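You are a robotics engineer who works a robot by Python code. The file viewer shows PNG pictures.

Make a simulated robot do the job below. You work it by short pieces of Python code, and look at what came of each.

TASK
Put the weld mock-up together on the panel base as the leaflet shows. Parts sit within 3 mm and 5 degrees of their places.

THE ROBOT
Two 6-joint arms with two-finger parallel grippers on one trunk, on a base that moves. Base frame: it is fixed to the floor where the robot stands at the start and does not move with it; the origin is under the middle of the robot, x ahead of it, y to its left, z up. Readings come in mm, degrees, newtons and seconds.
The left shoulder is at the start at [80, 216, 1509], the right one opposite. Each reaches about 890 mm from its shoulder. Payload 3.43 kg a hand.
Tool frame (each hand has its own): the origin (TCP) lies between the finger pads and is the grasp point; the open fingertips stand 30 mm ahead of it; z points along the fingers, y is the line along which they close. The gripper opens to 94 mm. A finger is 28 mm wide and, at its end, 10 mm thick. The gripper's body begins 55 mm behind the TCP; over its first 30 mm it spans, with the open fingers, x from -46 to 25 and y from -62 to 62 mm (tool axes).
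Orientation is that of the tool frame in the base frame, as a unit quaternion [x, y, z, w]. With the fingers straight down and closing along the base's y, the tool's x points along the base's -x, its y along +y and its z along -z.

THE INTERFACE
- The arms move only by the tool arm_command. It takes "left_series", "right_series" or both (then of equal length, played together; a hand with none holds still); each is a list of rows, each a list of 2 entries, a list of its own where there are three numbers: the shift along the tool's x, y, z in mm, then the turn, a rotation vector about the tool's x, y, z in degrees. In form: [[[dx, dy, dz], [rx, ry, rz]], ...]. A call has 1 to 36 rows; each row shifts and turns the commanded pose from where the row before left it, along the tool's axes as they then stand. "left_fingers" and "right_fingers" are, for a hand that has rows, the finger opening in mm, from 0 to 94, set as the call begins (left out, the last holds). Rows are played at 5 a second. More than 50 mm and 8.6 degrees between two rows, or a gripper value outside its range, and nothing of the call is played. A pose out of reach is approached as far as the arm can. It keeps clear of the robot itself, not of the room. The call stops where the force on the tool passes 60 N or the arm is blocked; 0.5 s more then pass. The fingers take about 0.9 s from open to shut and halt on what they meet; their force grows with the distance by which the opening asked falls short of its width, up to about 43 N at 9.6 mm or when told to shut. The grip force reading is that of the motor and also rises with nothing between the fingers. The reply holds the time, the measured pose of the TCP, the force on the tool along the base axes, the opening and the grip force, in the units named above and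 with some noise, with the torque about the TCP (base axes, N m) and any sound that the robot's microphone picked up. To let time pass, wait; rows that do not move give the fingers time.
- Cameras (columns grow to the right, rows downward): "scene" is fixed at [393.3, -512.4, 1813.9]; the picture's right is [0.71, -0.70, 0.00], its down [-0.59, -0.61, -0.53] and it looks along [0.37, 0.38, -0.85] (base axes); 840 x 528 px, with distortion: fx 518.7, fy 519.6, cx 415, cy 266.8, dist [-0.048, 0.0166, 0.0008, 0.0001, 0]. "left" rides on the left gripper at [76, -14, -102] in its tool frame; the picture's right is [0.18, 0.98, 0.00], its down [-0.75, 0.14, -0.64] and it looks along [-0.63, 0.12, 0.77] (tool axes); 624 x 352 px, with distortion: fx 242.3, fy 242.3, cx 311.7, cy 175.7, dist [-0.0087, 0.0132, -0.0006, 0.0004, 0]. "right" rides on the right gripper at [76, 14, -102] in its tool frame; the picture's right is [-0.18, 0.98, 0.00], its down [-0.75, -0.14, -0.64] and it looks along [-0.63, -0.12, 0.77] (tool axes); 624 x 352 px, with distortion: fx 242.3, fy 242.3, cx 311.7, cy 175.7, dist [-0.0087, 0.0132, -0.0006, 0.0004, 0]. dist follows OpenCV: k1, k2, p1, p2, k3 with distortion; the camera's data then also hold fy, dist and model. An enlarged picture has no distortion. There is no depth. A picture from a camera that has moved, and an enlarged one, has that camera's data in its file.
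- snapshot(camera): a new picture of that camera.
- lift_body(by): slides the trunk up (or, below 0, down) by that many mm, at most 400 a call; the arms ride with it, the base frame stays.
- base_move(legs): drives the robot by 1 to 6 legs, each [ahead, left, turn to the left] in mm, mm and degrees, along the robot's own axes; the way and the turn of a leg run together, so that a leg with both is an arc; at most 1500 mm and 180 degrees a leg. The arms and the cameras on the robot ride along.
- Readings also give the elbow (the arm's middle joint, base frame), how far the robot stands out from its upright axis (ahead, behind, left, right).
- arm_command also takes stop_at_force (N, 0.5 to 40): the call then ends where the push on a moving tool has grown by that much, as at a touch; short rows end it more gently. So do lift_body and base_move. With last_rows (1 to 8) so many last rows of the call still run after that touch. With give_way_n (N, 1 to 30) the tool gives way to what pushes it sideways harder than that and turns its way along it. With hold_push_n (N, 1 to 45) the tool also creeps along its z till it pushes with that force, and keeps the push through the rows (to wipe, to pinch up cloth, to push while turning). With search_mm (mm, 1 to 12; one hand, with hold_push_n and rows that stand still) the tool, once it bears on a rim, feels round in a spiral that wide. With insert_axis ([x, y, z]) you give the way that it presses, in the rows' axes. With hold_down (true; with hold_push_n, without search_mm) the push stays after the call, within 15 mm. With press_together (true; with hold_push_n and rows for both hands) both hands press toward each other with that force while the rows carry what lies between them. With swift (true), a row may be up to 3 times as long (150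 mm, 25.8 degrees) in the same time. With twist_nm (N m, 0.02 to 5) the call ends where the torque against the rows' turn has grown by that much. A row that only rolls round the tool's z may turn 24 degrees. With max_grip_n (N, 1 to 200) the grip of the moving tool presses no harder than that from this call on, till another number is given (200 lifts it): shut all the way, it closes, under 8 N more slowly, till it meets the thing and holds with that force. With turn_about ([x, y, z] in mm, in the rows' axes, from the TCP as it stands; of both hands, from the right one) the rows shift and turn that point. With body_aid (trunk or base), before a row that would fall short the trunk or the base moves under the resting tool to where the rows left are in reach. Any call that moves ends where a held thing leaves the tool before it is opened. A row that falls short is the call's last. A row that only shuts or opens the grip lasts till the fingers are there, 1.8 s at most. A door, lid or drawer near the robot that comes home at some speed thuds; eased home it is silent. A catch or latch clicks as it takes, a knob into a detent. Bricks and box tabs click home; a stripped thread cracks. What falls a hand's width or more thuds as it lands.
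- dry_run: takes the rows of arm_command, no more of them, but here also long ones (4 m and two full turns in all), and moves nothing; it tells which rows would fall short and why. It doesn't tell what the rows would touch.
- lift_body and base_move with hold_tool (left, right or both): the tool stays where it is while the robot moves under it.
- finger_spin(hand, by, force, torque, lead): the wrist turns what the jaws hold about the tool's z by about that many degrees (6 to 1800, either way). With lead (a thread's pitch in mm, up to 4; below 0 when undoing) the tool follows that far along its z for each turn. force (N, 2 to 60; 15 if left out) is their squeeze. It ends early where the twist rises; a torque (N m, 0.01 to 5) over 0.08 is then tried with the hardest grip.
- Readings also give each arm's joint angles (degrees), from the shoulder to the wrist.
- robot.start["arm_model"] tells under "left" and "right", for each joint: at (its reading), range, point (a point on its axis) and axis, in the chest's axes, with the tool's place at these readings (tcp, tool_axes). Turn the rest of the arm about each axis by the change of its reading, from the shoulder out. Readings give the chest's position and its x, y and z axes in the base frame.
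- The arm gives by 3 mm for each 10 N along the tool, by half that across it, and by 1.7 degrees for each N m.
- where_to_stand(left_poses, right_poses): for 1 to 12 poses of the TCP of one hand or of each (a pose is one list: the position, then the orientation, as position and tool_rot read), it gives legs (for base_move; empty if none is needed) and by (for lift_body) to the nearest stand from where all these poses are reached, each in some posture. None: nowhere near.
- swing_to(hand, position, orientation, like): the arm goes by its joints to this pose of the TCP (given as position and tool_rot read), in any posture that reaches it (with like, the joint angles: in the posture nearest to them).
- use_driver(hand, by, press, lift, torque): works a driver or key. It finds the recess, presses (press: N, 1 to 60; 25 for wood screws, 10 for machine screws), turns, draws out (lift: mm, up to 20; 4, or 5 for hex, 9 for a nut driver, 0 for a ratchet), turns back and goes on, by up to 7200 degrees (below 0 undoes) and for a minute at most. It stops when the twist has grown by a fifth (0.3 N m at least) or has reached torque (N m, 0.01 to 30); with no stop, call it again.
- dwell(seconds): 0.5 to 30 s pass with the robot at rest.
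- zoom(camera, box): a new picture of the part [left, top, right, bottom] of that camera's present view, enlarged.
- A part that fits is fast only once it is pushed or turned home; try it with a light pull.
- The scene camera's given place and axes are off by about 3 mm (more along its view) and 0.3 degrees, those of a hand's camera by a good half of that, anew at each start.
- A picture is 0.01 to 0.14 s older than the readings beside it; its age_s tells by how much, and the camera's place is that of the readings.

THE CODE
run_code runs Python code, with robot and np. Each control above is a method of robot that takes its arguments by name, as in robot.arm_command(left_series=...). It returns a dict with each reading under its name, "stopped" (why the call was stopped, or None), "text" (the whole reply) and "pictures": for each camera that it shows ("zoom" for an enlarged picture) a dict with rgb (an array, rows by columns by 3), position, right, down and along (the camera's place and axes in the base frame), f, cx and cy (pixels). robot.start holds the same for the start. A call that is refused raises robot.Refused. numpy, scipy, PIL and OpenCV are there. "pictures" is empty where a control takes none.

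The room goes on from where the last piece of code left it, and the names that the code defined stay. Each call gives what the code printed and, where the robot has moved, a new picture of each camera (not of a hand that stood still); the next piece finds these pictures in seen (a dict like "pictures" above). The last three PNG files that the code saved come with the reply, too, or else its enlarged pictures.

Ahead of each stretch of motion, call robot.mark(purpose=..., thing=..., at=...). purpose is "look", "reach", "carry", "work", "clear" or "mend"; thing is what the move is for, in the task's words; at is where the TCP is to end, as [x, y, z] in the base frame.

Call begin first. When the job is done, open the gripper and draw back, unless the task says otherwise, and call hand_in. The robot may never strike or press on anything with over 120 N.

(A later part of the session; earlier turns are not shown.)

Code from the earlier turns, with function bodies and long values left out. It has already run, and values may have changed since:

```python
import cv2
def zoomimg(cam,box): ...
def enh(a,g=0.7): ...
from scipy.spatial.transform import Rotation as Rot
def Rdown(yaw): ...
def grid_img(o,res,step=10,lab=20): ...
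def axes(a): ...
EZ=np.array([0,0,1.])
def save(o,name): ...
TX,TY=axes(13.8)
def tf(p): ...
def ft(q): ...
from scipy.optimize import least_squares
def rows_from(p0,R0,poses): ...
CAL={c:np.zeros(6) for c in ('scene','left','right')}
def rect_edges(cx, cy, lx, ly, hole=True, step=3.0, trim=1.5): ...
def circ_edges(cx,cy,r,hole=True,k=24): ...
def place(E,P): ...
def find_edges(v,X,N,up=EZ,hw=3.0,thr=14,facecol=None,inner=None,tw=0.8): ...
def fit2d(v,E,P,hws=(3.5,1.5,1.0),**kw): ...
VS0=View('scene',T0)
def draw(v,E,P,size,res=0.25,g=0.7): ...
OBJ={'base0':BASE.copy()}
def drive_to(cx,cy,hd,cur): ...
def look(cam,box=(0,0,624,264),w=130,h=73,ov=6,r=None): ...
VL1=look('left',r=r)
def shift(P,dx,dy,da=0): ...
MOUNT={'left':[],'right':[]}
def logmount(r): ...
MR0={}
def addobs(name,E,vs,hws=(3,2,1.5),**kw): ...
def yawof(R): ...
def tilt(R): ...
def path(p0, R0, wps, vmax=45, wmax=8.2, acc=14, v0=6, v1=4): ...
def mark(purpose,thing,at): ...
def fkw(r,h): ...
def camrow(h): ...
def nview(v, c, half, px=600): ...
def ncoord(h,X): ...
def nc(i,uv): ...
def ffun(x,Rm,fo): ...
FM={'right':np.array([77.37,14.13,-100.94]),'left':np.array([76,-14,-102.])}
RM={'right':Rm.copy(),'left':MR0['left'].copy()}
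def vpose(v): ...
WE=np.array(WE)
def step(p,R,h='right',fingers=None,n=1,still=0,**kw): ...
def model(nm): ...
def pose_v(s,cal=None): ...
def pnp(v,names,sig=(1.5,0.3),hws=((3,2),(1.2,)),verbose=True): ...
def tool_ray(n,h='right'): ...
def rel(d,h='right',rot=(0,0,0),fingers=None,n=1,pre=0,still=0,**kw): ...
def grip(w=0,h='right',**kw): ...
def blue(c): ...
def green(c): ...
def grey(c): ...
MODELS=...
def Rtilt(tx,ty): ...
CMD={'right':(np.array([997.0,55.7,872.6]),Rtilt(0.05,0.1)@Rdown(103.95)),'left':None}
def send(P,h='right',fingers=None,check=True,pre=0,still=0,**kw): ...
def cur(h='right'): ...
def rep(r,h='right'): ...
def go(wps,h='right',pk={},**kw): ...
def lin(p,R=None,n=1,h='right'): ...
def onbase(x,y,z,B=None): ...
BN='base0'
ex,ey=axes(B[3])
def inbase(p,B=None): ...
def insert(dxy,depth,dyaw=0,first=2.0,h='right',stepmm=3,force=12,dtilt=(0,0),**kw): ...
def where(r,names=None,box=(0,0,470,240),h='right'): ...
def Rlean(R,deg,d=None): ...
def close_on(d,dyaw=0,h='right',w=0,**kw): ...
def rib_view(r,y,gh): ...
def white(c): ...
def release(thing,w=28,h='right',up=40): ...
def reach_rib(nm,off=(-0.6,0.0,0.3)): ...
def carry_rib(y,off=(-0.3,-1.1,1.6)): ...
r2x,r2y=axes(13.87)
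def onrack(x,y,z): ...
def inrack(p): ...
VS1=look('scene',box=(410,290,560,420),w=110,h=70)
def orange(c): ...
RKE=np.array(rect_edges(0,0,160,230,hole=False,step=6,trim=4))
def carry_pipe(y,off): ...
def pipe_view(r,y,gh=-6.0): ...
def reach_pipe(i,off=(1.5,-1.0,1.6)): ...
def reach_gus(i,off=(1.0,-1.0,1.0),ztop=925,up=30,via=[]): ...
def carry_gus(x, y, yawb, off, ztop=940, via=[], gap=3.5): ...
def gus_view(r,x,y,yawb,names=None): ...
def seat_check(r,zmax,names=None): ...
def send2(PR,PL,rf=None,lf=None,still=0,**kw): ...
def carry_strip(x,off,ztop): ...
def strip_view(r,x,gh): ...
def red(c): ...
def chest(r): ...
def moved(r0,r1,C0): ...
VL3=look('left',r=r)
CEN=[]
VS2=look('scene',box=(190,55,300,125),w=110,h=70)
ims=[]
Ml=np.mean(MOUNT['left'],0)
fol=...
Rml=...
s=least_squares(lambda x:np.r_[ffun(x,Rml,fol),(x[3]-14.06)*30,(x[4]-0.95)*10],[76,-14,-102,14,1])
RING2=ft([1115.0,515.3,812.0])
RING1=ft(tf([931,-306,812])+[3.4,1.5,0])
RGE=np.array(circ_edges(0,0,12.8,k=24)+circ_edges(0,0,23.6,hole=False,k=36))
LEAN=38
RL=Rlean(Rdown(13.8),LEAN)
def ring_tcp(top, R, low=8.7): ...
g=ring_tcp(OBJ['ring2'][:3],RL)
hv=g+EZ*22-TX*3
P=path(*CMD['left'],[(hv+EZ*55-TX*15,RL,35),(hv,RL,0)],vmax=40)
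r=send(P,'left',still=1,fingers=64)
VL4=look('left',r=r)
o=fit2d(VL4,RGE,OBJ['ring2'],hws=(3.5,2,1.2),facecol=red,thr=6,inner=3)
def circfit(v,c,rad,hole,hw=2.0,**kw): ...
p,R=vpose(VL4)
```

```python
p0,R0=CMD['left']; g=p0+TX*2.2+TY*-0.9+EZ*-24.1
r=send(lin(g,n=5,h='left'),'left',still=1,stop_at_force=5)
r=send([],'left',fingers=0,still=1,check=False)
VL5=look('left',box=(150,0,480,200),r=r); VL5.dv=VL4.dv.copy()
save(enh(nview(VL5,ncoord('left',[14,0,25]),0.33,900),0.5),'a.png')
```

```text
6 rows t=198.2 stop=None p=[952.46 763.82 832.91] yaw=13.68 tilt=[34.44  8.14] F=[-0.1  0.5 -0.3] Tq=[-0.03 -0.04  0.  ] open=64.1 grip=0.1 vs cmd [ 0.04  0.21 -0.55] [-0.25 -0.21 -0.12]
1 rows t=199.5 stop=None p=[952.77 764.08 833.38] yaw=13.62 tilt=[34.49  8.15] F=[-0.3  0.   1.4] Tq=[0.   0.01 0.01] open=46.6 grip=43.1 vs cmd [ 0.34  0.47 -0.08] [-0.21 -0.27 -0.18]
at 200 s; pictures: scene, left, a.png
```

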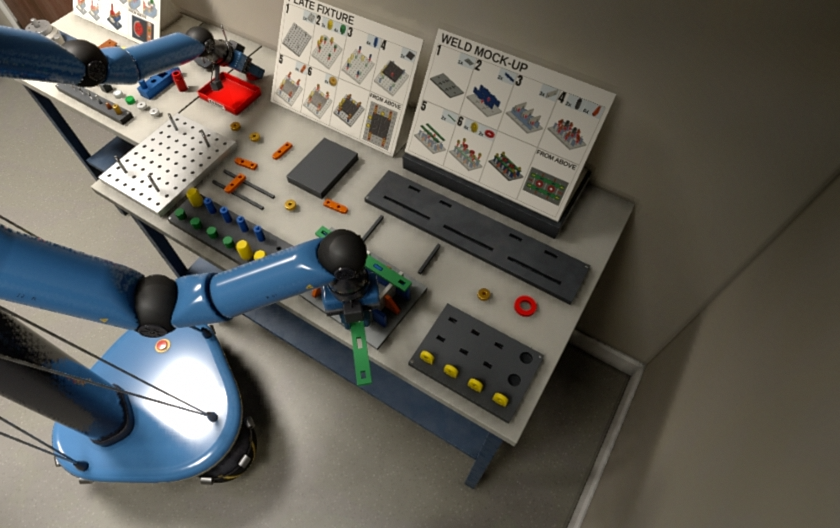

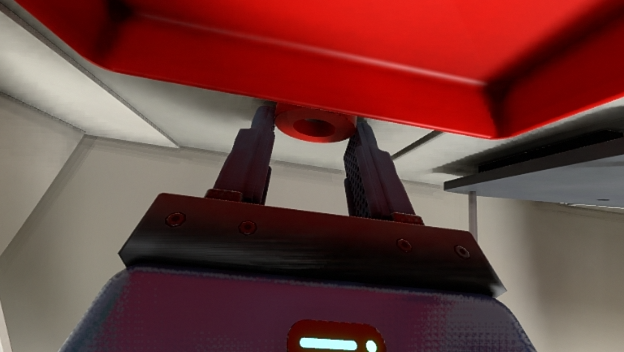

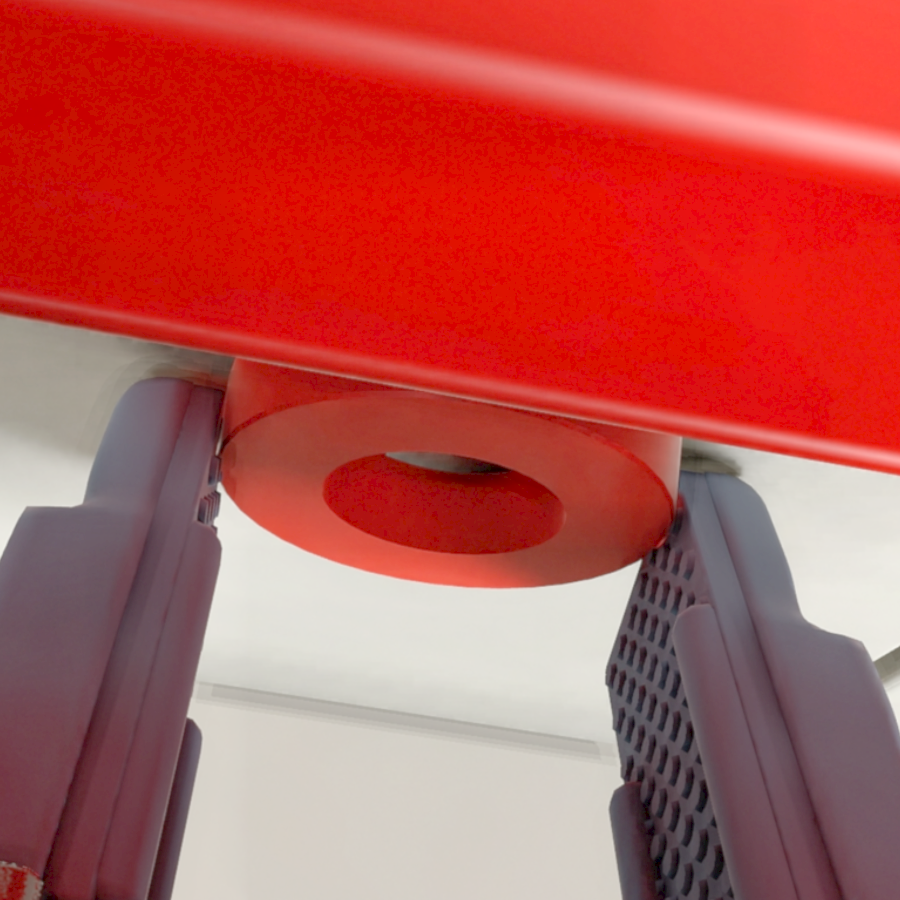

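```python
mark('carry','red ring',onbase(0,45,90))
r=robot.lift_body(by=58)
for h in ('left','right'): CMD[h]=(CMD[h][0]+EZ*58,CMD[h][1])
rep(r,'left'); assert 44<r['left_opening']<48
c,a=chest(r); ux,uy=axes(a); p0,R0=CMD['left']
pt=np.r_[(c+ux*520+uy*380)[:2],1000]; Rt=Rlean(Rdown(a-4.1),LEAN,axes(a-4.1)[0])
r=go([(p0+EZ*60-TX*25,None,50),(pt,Rt,0)],'left',pk=dict(vmax=40,wmax=6))
assert 44<r['left_opening']<48
c,a=chest(r); tgt=ft([250,-130,0]); leg=drive_to(tgt[0],tgt[1],13.8,(c[0],c[1],a)); print(leg)
rb=r; C0=dict(CMD)
mark('carry','green strip',onbase(-40,0,80))
r=robot.base_move(legs=[leg]); moved(rb,r,C0); rep(r,'left'); rep(r,'right'); print(tf(chest(r)[0]),chest(r)[1]-13.8)
VL6=look('left',box=(150,0,480,200),r=r); VL6.dv=np.zeros(6)
save(enh(nview(VL6,ncoord('left',[14,0,25]),0.33,700),0.5),'a.png')
```

```text
t=200.8 stop=None p=[953.12 765.21 891.17] yaw=13.61 tilt=[34.49  8.15] F=[ 0.   0.8 -0.3] Tq=[ 0.01  0.03 -0.06] open=46.6 grip=42.9 vs cmd [ 0.69  1.6  -0.28] [-0.19 -0.26 -0.19]
9 rows t=202.9 stop=None p=[753.34 654.8  999.9 ] yaw=-18.22 tilt=[ 33.68 -10.84] F=[-0.4  0.5 -0.3] Tq=[ 0.03  0.02 -0.02] open=46.6 grip=43.1 vs cmd [-1.33  1.49 -0.1 ] [ 0.23 -0.22 -0.21]
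[117.26486694668765, -480.57664417219814, 27.70422897830468]
t=206.2 stop=None p=[ 687.13  434.18 1000.26] yaw=9.46 tilt=[34.86  5.87] F=[0.1 0.2 0.2] Tq=[ 0.03  0.01 -0.02] open=46.6 grip=42.9 vs cmd [-2.58  1.83  0.26] [ 0.1  -0.09 -0.18]
t=206.2 stop=None p=[ 927.39 -316.27 1004.39] yaw=-96.91 tilt=[-0.16  0.17] F=[-0.4 -0.3 -0.4] Tq=[ 0.   -0.02 -0.01] open=24.9 grip=43.0 vs cmd [-1.68  0.52 -1.01] [0.17 0.16 0.24]
[ 252.05 -124.21 1427.6 ] -0.061134396196189655
at 206 s; pictures: scene, right, left, a.png
```

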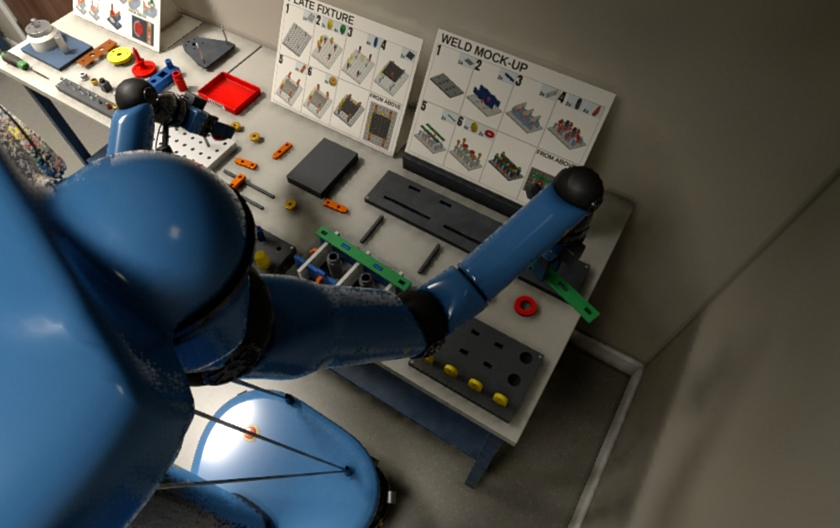

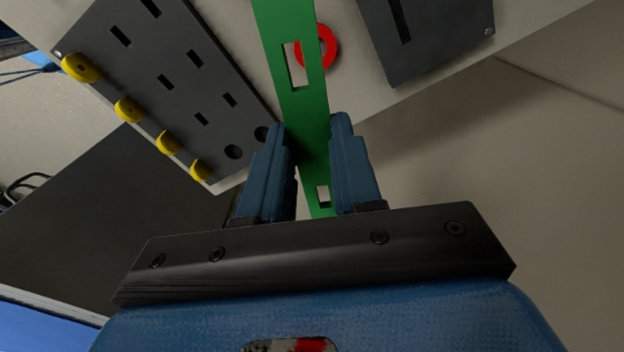

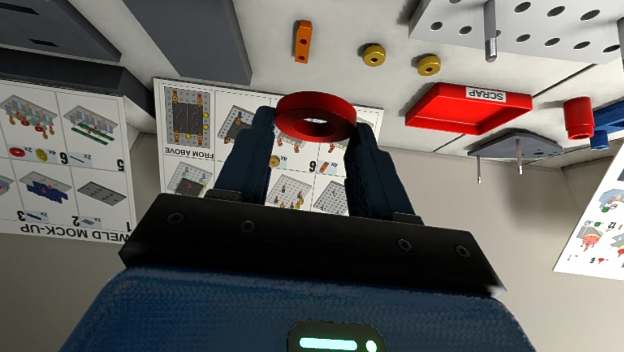

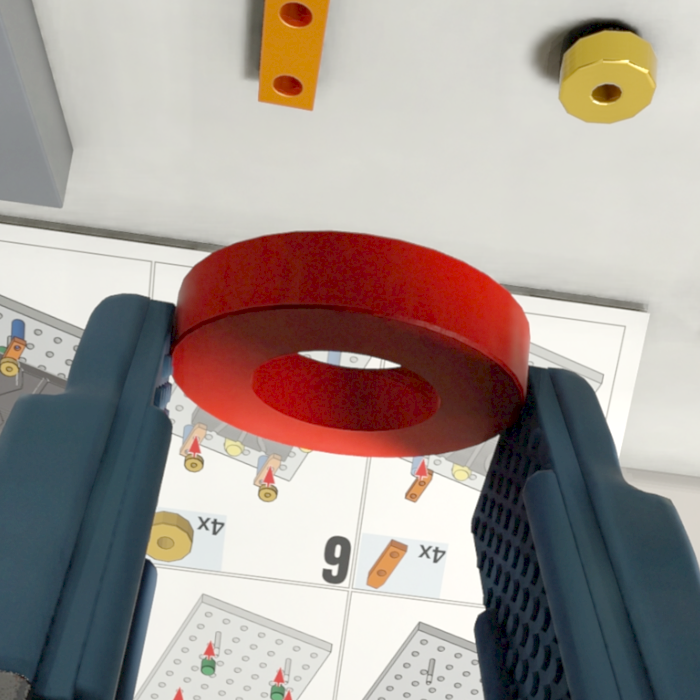

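```python
def fit6(v,E,O,Rm,hws=(2,1.2,0.8),prior=(3,3),**kw):
    # planar model E in the frame (O, Rm: columns ex, ey, up)
    O=np.array(O,float); O0=O.copy(); Rm0=Rm.copy(); x=np.zeros(7)
    def fr(x): return O0+x[:3],Rm0@Rot.from_rotvec(x[3:6],degrees=True).as_matrix()
    for hw in hws:
        O,R=fr(x); X=O+E[:,:2]@R[:,:2].T; N=E[:,2:4]@R[:,:2].T
        off=find_edges(v,X,N,up=R[:,2],hw=hw,**kw); m=~np.isnan(off); dc=v.cam_pts(X[m]+off[m,None]*N[m])
        def f(x):
            O,R=fr(x); Y=v.hit(dc,O,R[:,2]); X=O+E[m,:2]@R[:,:2].T; N=E[m,2:4]@R[:,:2].T
            return np.r_[(((Y-X)*N).sum(1)-x[6]),x[:3]/prior[0]*0.08,x[3:6]/prior[1]*0.08,x[6]*1.0]
        s=least_squares(f,x,loss='cauchy',f_scale=0.1*hw); x=s.x
    O,R=fr(x); return O,R,int(m.sum()),round(float(np.median(np.abs(s.fun[:-7]))),3),round(x[6],2)
def frame(a): ex_,ey_=axes(a); return np.c_[ex_,ey_,EZ]
V=look('right',box=(130,0,520,240),r=r); p,R=vpose(V)
Rs=np.c_[R[:,1],R[:,0],-R[:,2]]; print(np.linalg.det(Rs))
E,kw=model('strip'); O,Rf,n,mad,b=fit6(V,E,p+R[:,2]*23.7,Rs,**kw)
print('strip in hand',R.T@(O-p),'rot',Rot.from_matrix(Rs.T@Rf).as_rotvec(degrees=True),n,mad,b)
STRIP_IN=(R.T@(O-p),Rs.T@Rf)
VS=look('scene',box=(530,255,620,330),w=90,h=75); VS.dv=VS0.dv
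save(enh(VS.rect(O-Rf[:,1]*70,-Rf[:,1],Rf[:,0],(140,60),0.15),0.5),'a.png')
o=fit6(VS,E,O,Rf,hws=(3.5,2,1.2),prior=(1,0.01),**kw); print(Rf.T@(o[0]-O),o[2:])
RGE=np.array(circ_edges(0,0,12.8,k=36)+circ_edges(0,0,23.6,hole=False,k=48))
p,R=vpose(VL6); Rr=R@RL.T@frame(13.8); top=p+R@np.array([14,0,30.])+Rr[:,2]*8.2
O,Rf,n,mad,b=fit6(VL6,RGE,top,Rr,hws=(4,2.5,1.5,1),facecol=red,thr=6,inner=1.5)
print('ring rel',Rr.T@(O-top),'rot',Rot.from_matrix(Rr.T@Rf).as_rotvec(degrees=True),n,mad,b)
def drawf(v,E,O,R,size,res,g=0.6):
    o=enh(v.rect(O,-R[:,1],R[:,0],size,res),g).copy(); H,W=o.shape[:2]
    for e in E: cv2.circle(o,(int(round(W/2-e[1]/res)),int(round(H/2-e[0]/res))),1,(0,255,255),-1)
    return o
save(np.hstack([drawf(VL6,RGE,O,Rf,(64,80),0.11),drawf(VL6,RGE,O-Rf[:,2]*9.8,Rf,(64,80),0.11)]),'b.png')
```

```text
0.9999999999999992
strip in hand [-0.88 -0.11 22.92] rot [ 0.19 -1.46  0.04] 63 0.021 0.16
[ 0.73 -0.02 -0.03] (70, 0.072, np.float64(0.11))
ring rel [-0.74 -0.19  1.09] rot [ 0.14  0.62 -0.  ] 45 0.043 0.15
at 206 s; pictures: a.png, b.png
```

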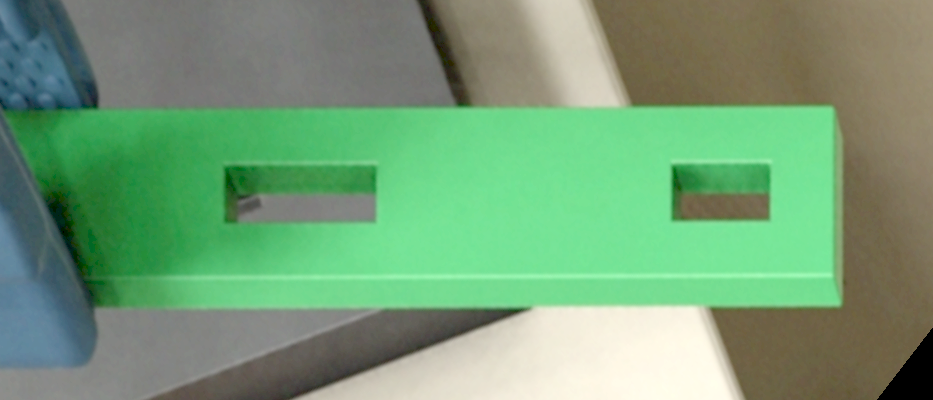

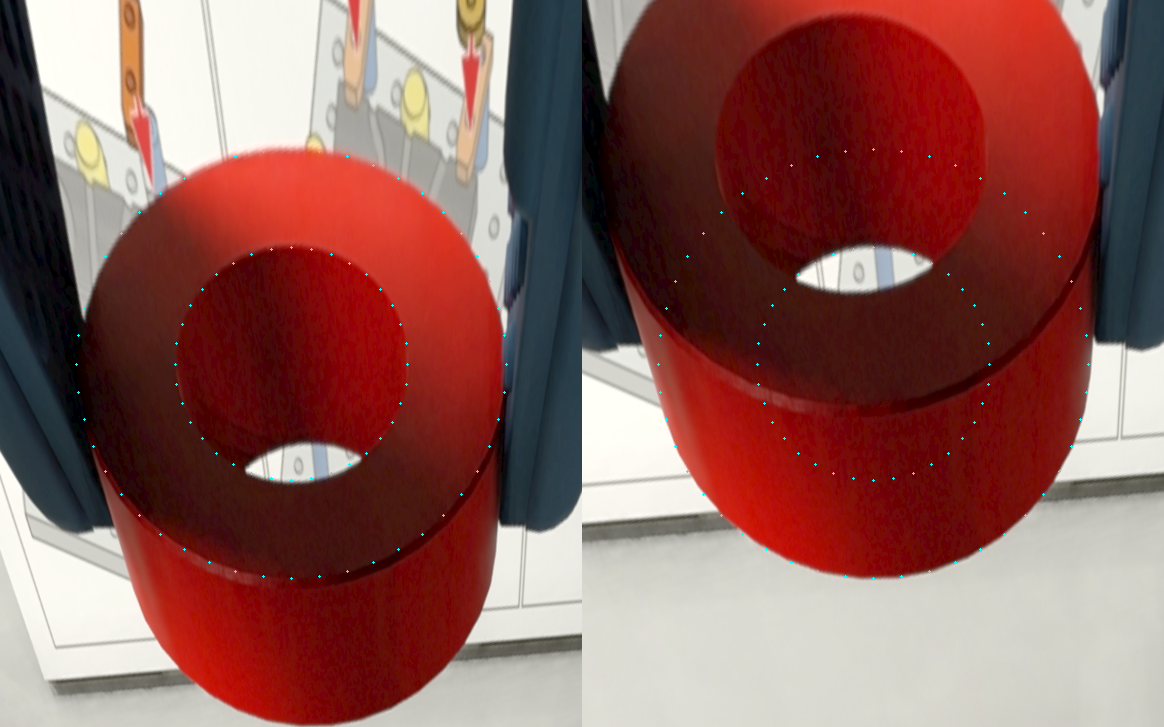

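```python
RING_IN=(R.T@(O-p),R.T@Rf)
OBJ['strip1']=np.r_[onbase(39.9,-0.1,57.7),OBJ[BN][3]-0.05]
p0,R0=CMD['right']; Rt=Rdown(OBJ[BN][3]-90-0.15); tg=onbase(-40,0.9,92.8)-np.array([-1.0,0.2,0.0])
r=go([(np.r_[tg[:2],938],Rt,22),(tg,Rt,0)],still=2,pk=dict(vmax=40))
def strip_view(r,x,gh):
    V=look('right',box=(0,0,624,240),r=r); pnp(V,[BN,'strip1']); p,R=vpose(V)
    print('   TCP in base',inbase(p),'yaw',round(yawof(R)-OBJ[BN][3],2),'true-cmd',p-CMD['right'][0])
    E,kw=model('strip'); o=fit2d(V,E,np.r_[p+R[:,2]*gh,yawof(R)+90],hws=(2.5,1.5,1),**kw)
    print('   strip',inbase(o['P'][:3]),round(o['P'][3]-OBJ[BN][3],2),o['n'],round(o['bias'],2),round(o['mad'],2))
    zt=inbase(o['P'][:3])[2]; ims=[]
    for y in (45,-45):
        ims.append(np.vstack([grid_img(enh(V.rect(onbase(x,y,z),-ey,ex,(40,24),0.06),0.45),0.06,step=2,lab=4) for z in (zt,57.5)]))
    save(np.hstack(ims),'a.png'); return V,o
V,o=strip_view(r,-40,23.0)
```

```text
16 rows t=209.5 stop=None p=[657.52  -4.64 906.3 ] yaw=-80.15 tilt=[-0.13  0.2 ] F=[-0.8 -0.1 -0.6] Tq=[ 0.01  0.   -0.01] open=24.9 grip=42.8 vs cmd [-2.94  0.87 -1.37] [0.2  0.13 0.33]
pnp [('base0', 75, 0.038), ('strip1', 76, 0.03)] dv [ 0.01 -0.74 -0.32  0.01  0.07  0.07] sd [0.12 0.17 0.12 0.04 0.03 0.03]
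   TCP [656.69  -4.62 906.69] yaw -80.28 [-0.26  0.16]
   TCP in base [-42.62   2.04  91.82] yaw -89.95 true-cmd [-3.77  0.88 -0.98]
   strip [-42.76   1.45  68.82] 0.16 61 0.1 0.04
at 210 s; pictures: scene, right, a.png
```

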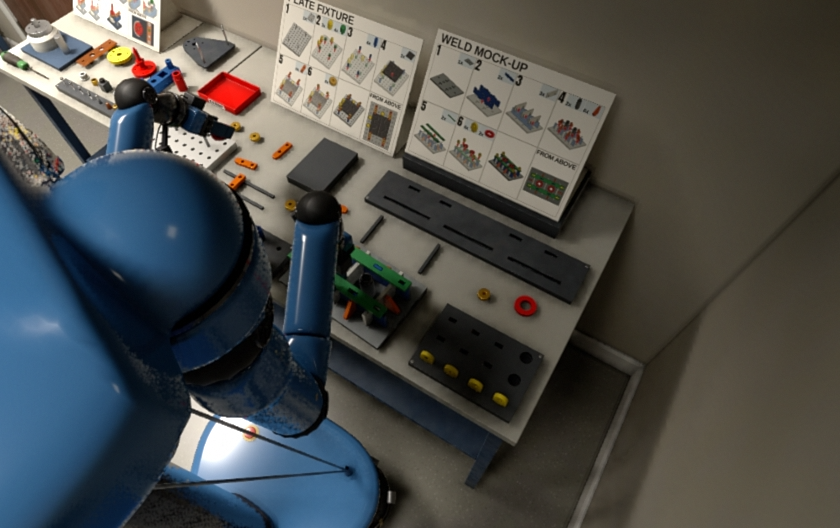

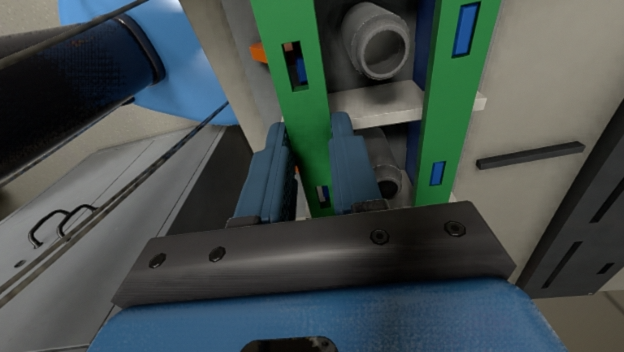

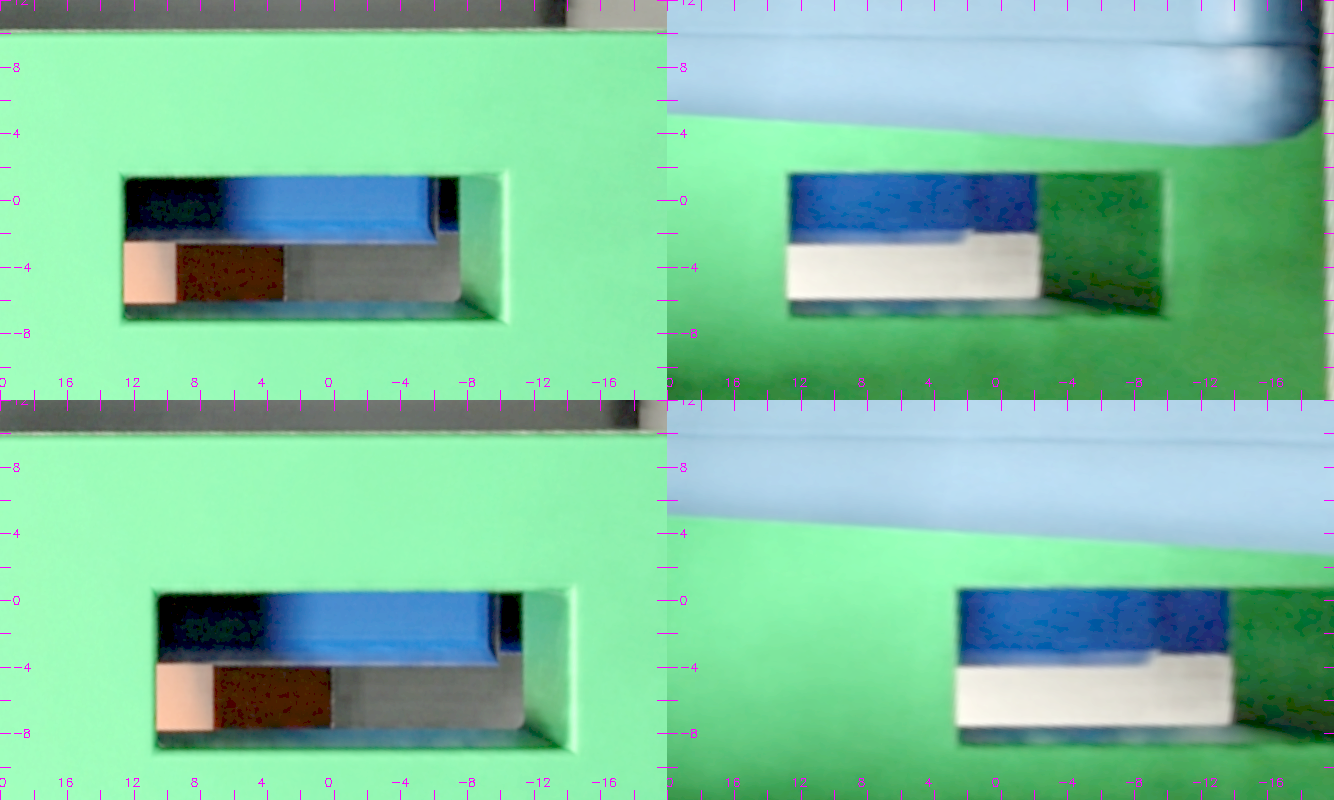

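```python
r=insert((2.6,-1.35),11.1+0.7,dyaw=-0.16,first=0.4,stepmm=2.3,force=8)
V,o=strip_view(r,-40,23.0)
```

```text
8 rows t=211.3 stop=None p=[659.4   -6.3  895.39] yaw=-80.15 tilt=[-0.19  0.06] F=[0.4 0.3 0.1] Tq=[-0.03 -0.02 -0.01] open=24.9 grip=42.8 vs cmd [-3.85  0.1  -0.48] [0.06 0.19 0.49]
pnp [('base0', 39, 0.257), ('strip1', 73, 0.038)] dv [-0.01 -0.03 -0.87 -0.1  -0.13 -0.07] sd [0.23 0.28 0.14 0.09 0.06 0.05]
   TCP [659.19  -5.64 895.99] yaw -80.26 [-0.15  0.14]
   TCP in base [-40.33   0.61  81.12] yaw -89.93 true-cmd [-4.06  0.76  0.12]
   strip [-40.42  -0.07  58.12] 0.18 65 0.11 0.03
at 211 s; pictures: scene, right, a.png
```

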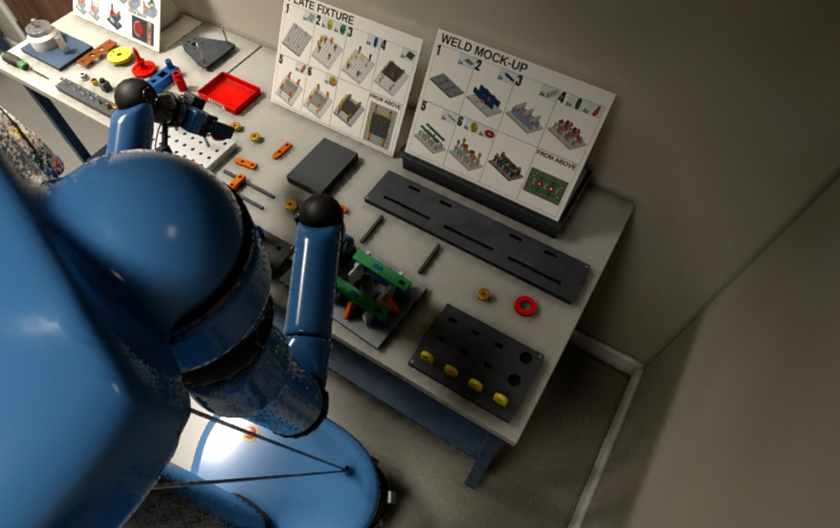

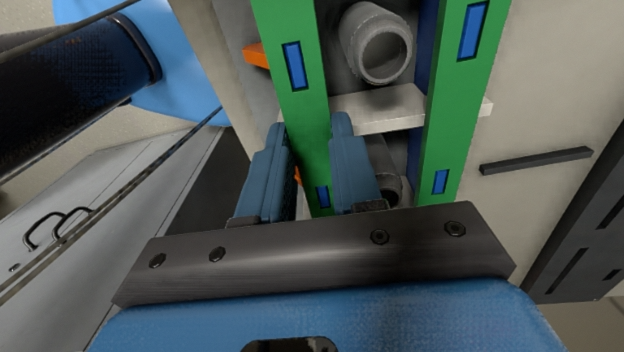

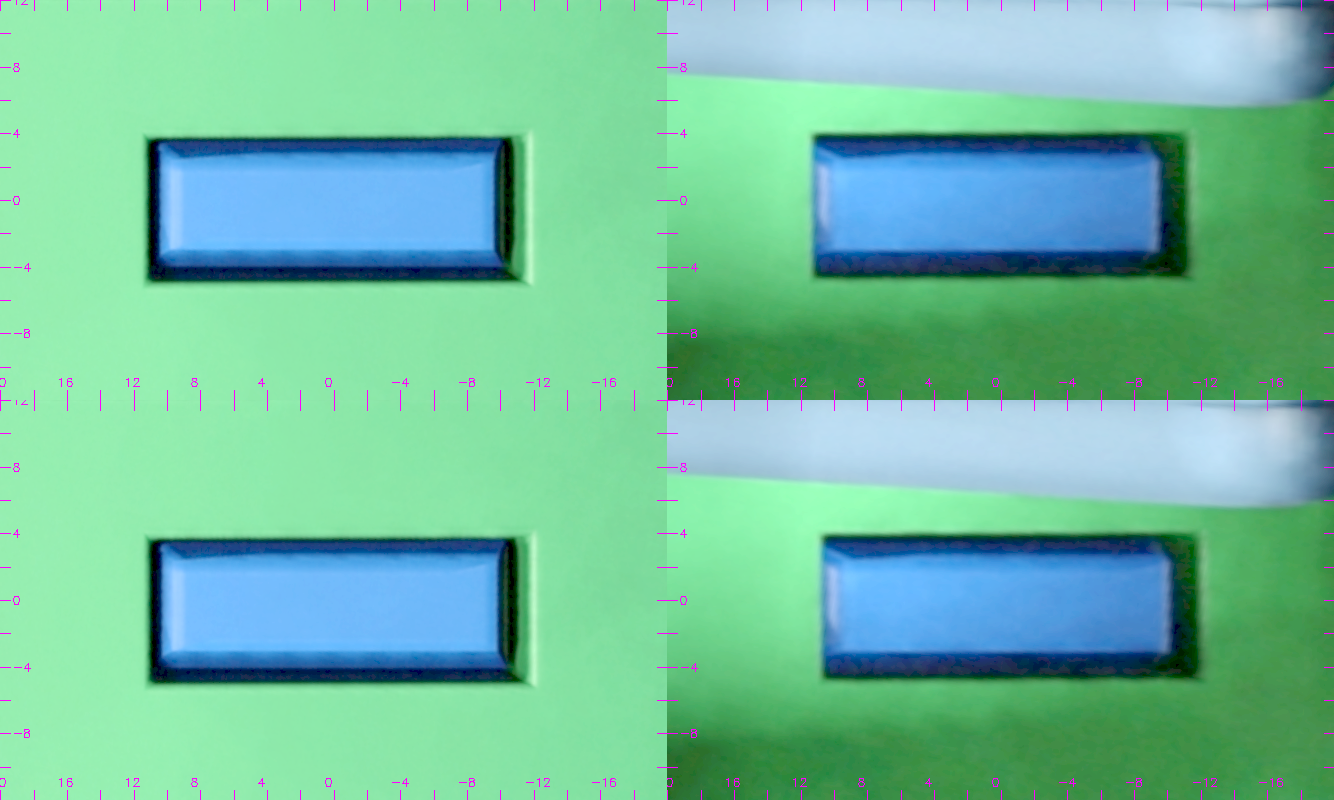

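```python
OBJ['strip2']=np.r_[onbase(-40.3,-0.1,57.7),OBJ[BN][3]+0.1]
r=release('green strip',w=36)
p0,R0=CMD['right']; CMD['right']=(p0+[-3.2,0.6,-0.4],Rot.from_euler('z',0.3,degrees=True).as_matrix()@R0)
LUG=[onrack(-62.3,y,0) for y in (82.0,27.1,-28.0,-83.0)]
RSE=[]
for x in (42.7,-7.3):
    for y in (82.1,27.1,-27.9): RSE+=rect_edges(x+7.35,y+3.02,9.6,18,step=3)
RKE2=np.vstack([RKE,np.array(RSE)])
def reach_lug(i,off,ztop,up=14):
    p0,R0=CMD['right']; g=LUG[i]+[0,0,37.2]-np.array(off); Rg=Rdown(13.87-90)
    mark('reach','yellow lug',g)
    r=go([(p0+[0,0,up],R0,0),(np.r_[p0[:2],ztop],R0,16),(np.r_[(p0[:2]*0.3+g[:2]*0.7),ztop],None,50),(np.r_[g[:2],897],Rg,16),(g,Rg,0)],still=1,fingers=26)
    V=look('right',box=(0,0,624,240),r=r); pnp(V,['rack2']); p,R=vpose(V)
    print('true-cmd',p-CMD['right'][0],'lug-TCP',tf(LUG[i]+EZ*37.2-p),'yaw',round(13.87-90-yawof(R),2))
    a=grid_img(enh(V.rect(LUG[i],-r2y,r2x,(70,40),0.08),0.5),0.08,step=2,lab=4)
    save(a,'a.png'); return V
V=reach_lug(0,(0,0,0),925)
```

```text
1 rows t=212.1 stop=None p=[659.63  -6.22 895.11] yaw=-80.15 tilt=[-0.2   0.04] F=[0.2 0.2 0.2] Tq=[ 0.   -0.03  0.  ] open=35.7 grip=0.2 vs cmd [-3.62  0.18 -0.77] [0.05 0.2  0.49]
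12 rows t=214.7 stop=None p=[ 688.79 -242.28  858.35] yaw=-76.19 tilt=[ 0.24 -0.16] F=[-0.6 -0.7 14.5] Tq=[ 0.01 -0.05  0.01] open=26.1 grip=1.0 vs cmd [-1.07  1.05  4.45] [-0.16 -0.24 -0.06]
pnp [('rack2', 64, 0.009)] dv [-1.42  2.73 -1.16  0.04  0.12  0.01] sd [0.67 0.28 0.49 0.13 0.19 0.09]
   TCP [ 687.57 -243.97  860.7 ] yaw -76.26 [ 0.2  -0.23]
true-cmd [-2.29 -0.64  6.8 ] lug-TCP [ 2.38  0.08 -6.8 ] yaw 0.13
at 215 s; pictures: scene, right, a.png
```

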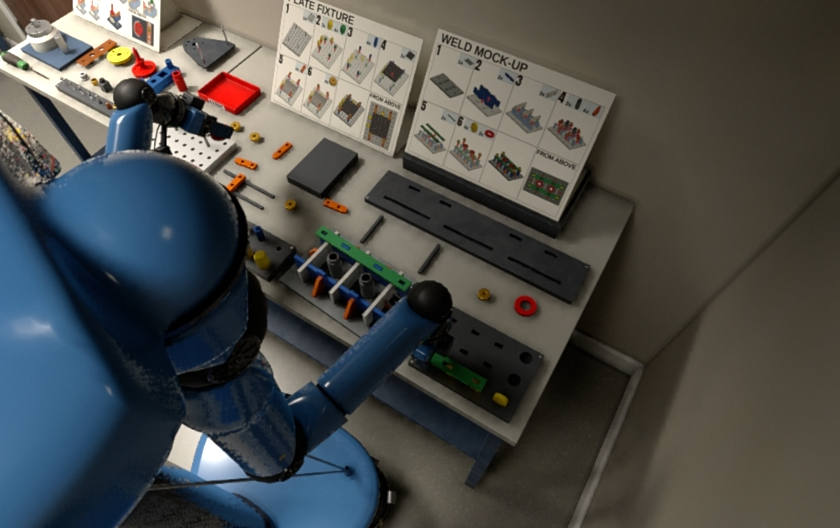

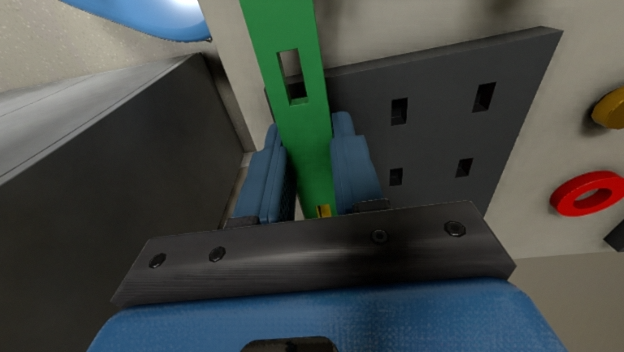

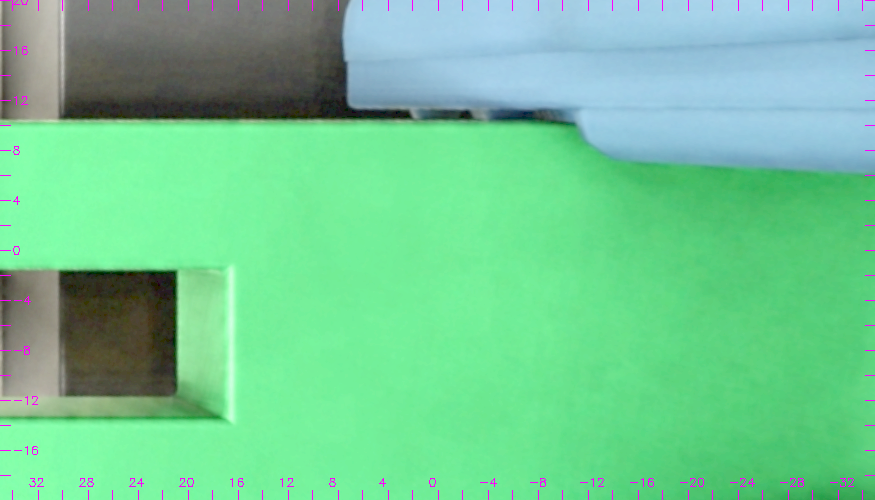

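```python
VSA=look('scene',box=(275,215,540,425),w=110,h=70); VSA.dv=VS0.dv
E,kw=model('base'); o=fit2d(VSA,E,OBJ[BN],hws=(2,1.2),**kw); print('panel now',o['P']-OBJ[BN],o['n'],o['mad'])
E,kw=model('strip'); o=fit2d(VSA,E,OBJ['strip1'],hws=(2,1.2),**kw); print('strip 1',inbase(o['P'][:3]),o['P'][3]-OBJ[BN][3],o['n'],o['mad'])
o=fit2d(VSA,WE,OBJ['web0'],hws=(1.5,1),facecol=blue,thr=5,inner=1.6); print('web',inbase(o['P'][:3]),round(o['P'][3]-OBJ[BN][3],2),o['n'],o['mad'])
save(enh(zoomimg('scene',[280,215,540,420])['rgb'],0.5),'b.png')
p,R=vpose(V); Rs=np.c_[R[:,1],R[:,0],-R[:,2]]
O,Rf,n,mad,b=fit6(V,E,p+R[:,2]*5,Rs,hws=(3,2,1.2,0.8),**kw)
print('strip in hand',R.T@(O-p),'rot',Rot.from_matrix(Rs.T@Rf).as_rotvec(degrees=True),n,mad,b,'in rack',inrack(O))
print('left end corners in panel frame',inbase(O+Rf[:,1]*125+Rf[:,0]*13),inbase(O+Rf[:,1]*125-Rf[:,0]*13))
save(drawf(V,E,O,Rf,(160,50),0.13),'a.png')
```

```text
panel now [-0.09  0.03  0.    0.  ] 96 0.02156555294177362
strip 1 [39.92 -0.13 57.7 ] -0.06265274919709896 144 0.026398074935395442
web [-40.2   -0.01  50.  ] 0.03 113 0.031617067400335146
strip in hand [-0.09  0.09  4.19] rot [ 0.33 -2.37  0.06] 54 0.026 0.09 in rack [-64.57  81.82  39.81]
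left end corners in panel frame [ -48.34 -113.59   42.35] [ -74.25 -115.46   41.2 ]
at 215 s; pictures: b.png, a.png
```

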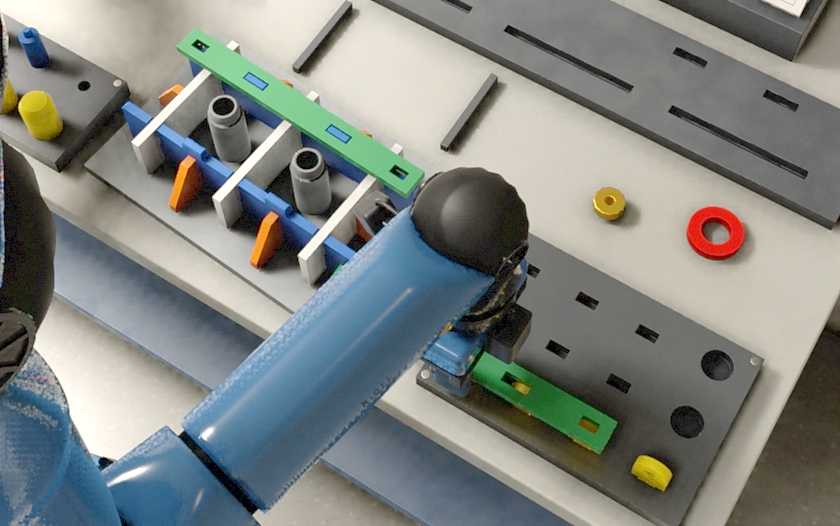

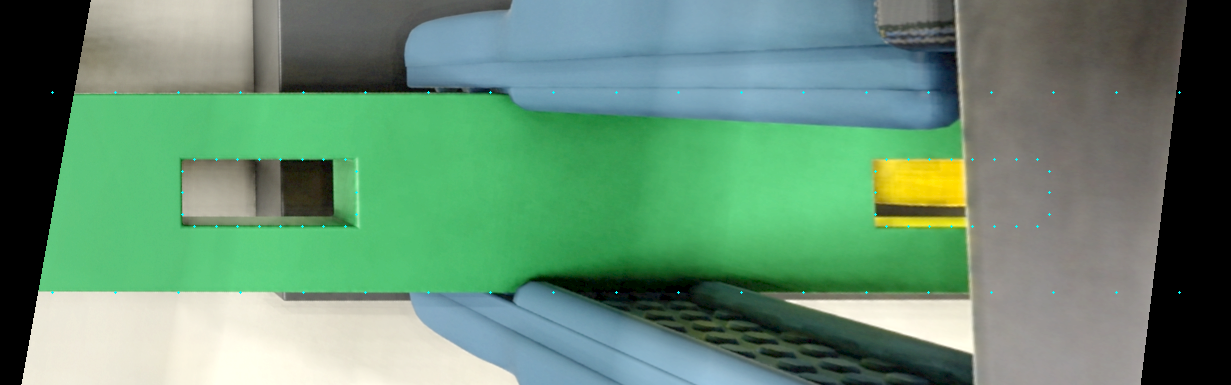

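```python
p0,R0=CMD['right']; print(inrack(cur()[0]))
q=p0+r2y*-28.5+r2x*1.2; q[2]=858.2
mark('mend','green strip',q)
P=path(p0,R0,[(p0+EZ*8.5,R0,3),(q+EZ*4.2,R0,3),(q,R0,0)],vmax=10,acc=5,v0=4,v1=2)
r=send(P,fingers=0,pre=1,still=2)
V=look('right',box=(0,0,624,240),r=r); pnp(V,['rack2']); p,R=vpose(V); Rs=np.c_[R[:,1],R[:,0],-R[:,2]]
E,kw=model('strip'); O,Rf,n,mad,b=fit6(V,E,p+R[:,2]*4.2,Rs,hws=(3,2,1.2,0.8),**kw)
print('strip in hand',R.T@(O-p),'rot',Rot.from_matrix(Rs.T@Rf).as_rotvec(degrees=True),n,mad,b,'in rack',inrack(O),inrack(cur()[0]))
save(grid_img(enh(V.rect(onrack(-62.3,60,0),-r2y,r2x,(160,120),0.16),0.5),0.16),'a.png')
```

```text
[-63.09  83.27  41.65]
9 rows t=216.9 stop=None p=[ 697.62 -271.14  859.79] yaw=-76.12 tilt=[-0.12  0.32] F=[-0.9  0.2  1.4] Tq=[ 0.02  0.03 -0.02] open=25.1 grip=43.0 vs cmd [-0.24 -0.43  1.59] [0.32 0.12 0.01]
pnp [('rack2', 59, 0.009)] dv [-0.01 -0.17  0.03  0.   -0.   -0.01] sd [0.75 0.2  0.43 0.07 0.19 0.16]
   TCP [ 697.33 -270.96  859.75] yaw -76.21 [-0.1   0.26]
strip in hand [0.34 0.1  3.32] rot [ 0.67 -4.79 -0.1 ] 53 0.043 0.1 in rack [-61.58  53.74  39.73] [-61.43  53.14  43.09]
at 217 s; pictures: scene, right, a.png
```

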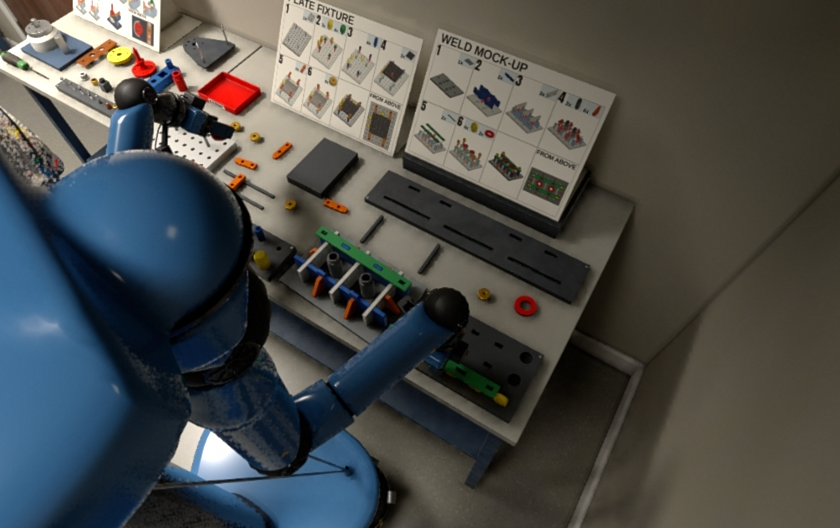

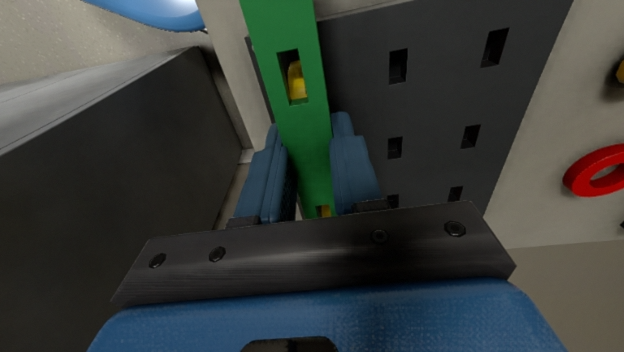

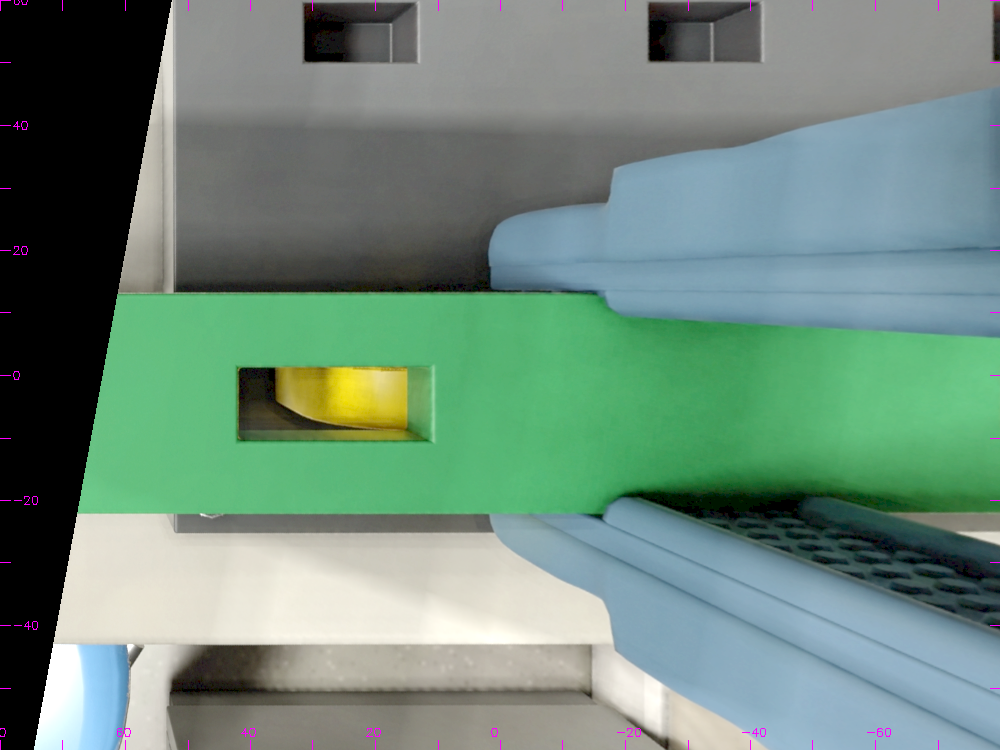

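```python
p0,R0=CMD['right']
r=send(lin(p0+EZ*19.8,n=3),fingers=32,pre=1,still=1,check=False)
V=look('right',box=(0,0,624,240),r=r); pnp(V,['rack2']); p,R=vpose(V); Rs=np.c_[R[:,1],R[:,0],-R[:,2]]
O,Rf,n,mad,b=fit6(V,E,p+R[:,2]*23,Rs,hws=(3,2,1.2,0.8),prior=(3,1),**kw)
print('strip in hand',R.T@(O-p),'rot',Rot.from_matrix(Rs.T@Rf).as_rotvec(degrees=True),n,mad,b,'in rack',inrack(O),inrack(cur()[0]))
save(drawf(V,E,O,Rf,(160,60),0.16),'a.png')
```

```text
5 rows t=218.6 stop=None p=[ 698.12 -270.22  878.78] yaw=-76.08 tilt=[-0.07  0.33] F=[0.1 0.9 0.1] Tq=[-0.02  0.01  0.01] open=32.2 grip=0.0 vs cmd [0.26 0.49 0.78] [0.33 0.07 0.05]
pnp [('rack2', 66, 0.006)] dv [-0.26  0.61 -0.07  0.02  0.06 -0.07] sd [0.78 0.21 0.44 0.07 0.18 0.15]
   TCP [ 697.06 -271.03  878.83] yaw -76.22 [-0.01  0.25]
strip in hand [-0.04  0.16 23.53] rot [-0.14 -0.46  0.06] 75 0.026 0.1 in rack [-61.77  53.45  38.6 ] [-60.73  53.91  62.08]
at 219 s; pictures: scene, right, a.png
```

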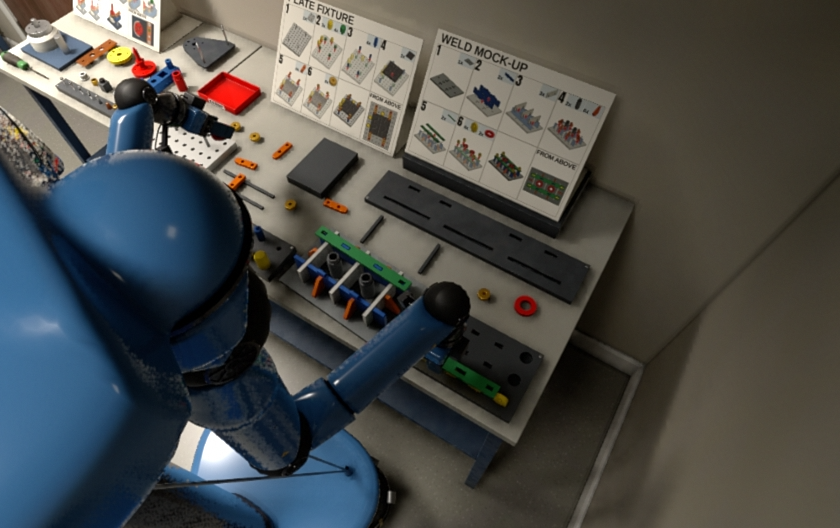

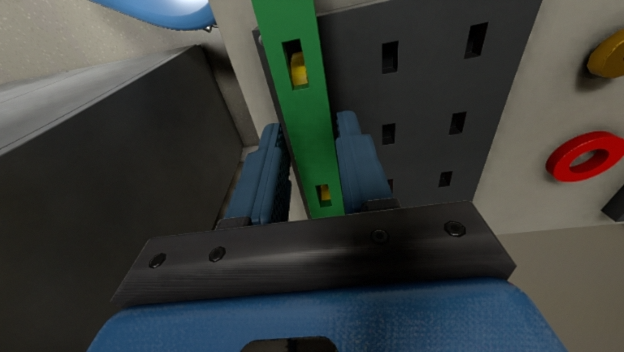

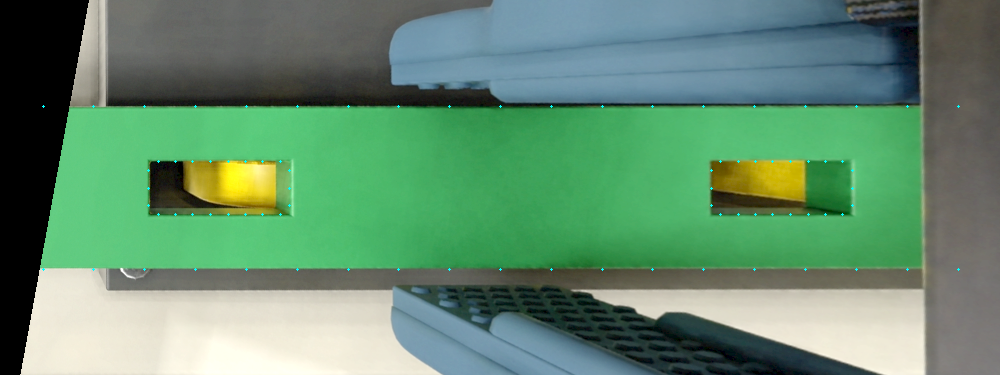

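```python
r=close_on(EZ*-0.5)
assert 23.5<r['right_opening']<27
p0,R0=CMD['right']; Rt=Rdown(OBJ[BN][3]-90-0.1); tg=onbase(-40,0,92.8)-np.array([-0.6,0.2,0.3])
mark('mend','green strip',onbase(-40,0,81))
r=go([(p0+EZ*22,R0,0),(np.r_[p0[:2],924],R0,18),(np.r_[tg[:2],924],Rt,14),(tg,Rt,0)],still=2,pk=dict(vmax=40))
V,o=strip_view(r,-40,23.0)
```

```text
6 rows t=220.4 stop=None p=[ 698.25 -270.22  878.53] yaw=-76.08 tilt=[-0.08  0.33] F=[0.7 0.3 0.5] Tq=[ 0.   -0.04  0.01] open=24.7 grip=43.6 vs cmd [0.39 0.49 1.03] [0.33 0.08 0.05]
14 rows t=223.5 stop=None p=[658.89  -7.02 907.79] yaw=-80.38 tilt=[-0.17  0.02] F=[0.1 0.  0.2] Tq=[0.01 0.   0.03] open=24.7 grip=43.1 vs cmd [-1.33 -0.64  0.41] [0.02 0.17 0.05]
pnp [('base0', 70, 0.038), ('strip1', 74, 0.033)] dv [-0.72 -0.13  0.07 -0.18 -0.01  0.01] sd [0.13 0.17 0.12 0.05 0.03 0.03]
   TCP [658.59  -6.87 907.79] yaw -80.47 [-0.14  0.08]
   TCP in base [-41.13  -0.5   92.91] yaw -90.14 true-cmd [-1.63 -0.48  0.41]
   strip [-41.15  -0.19  69.91] -0.02 58 0.08 0.06
at 223 s; pictures: scene, right, a.png
```

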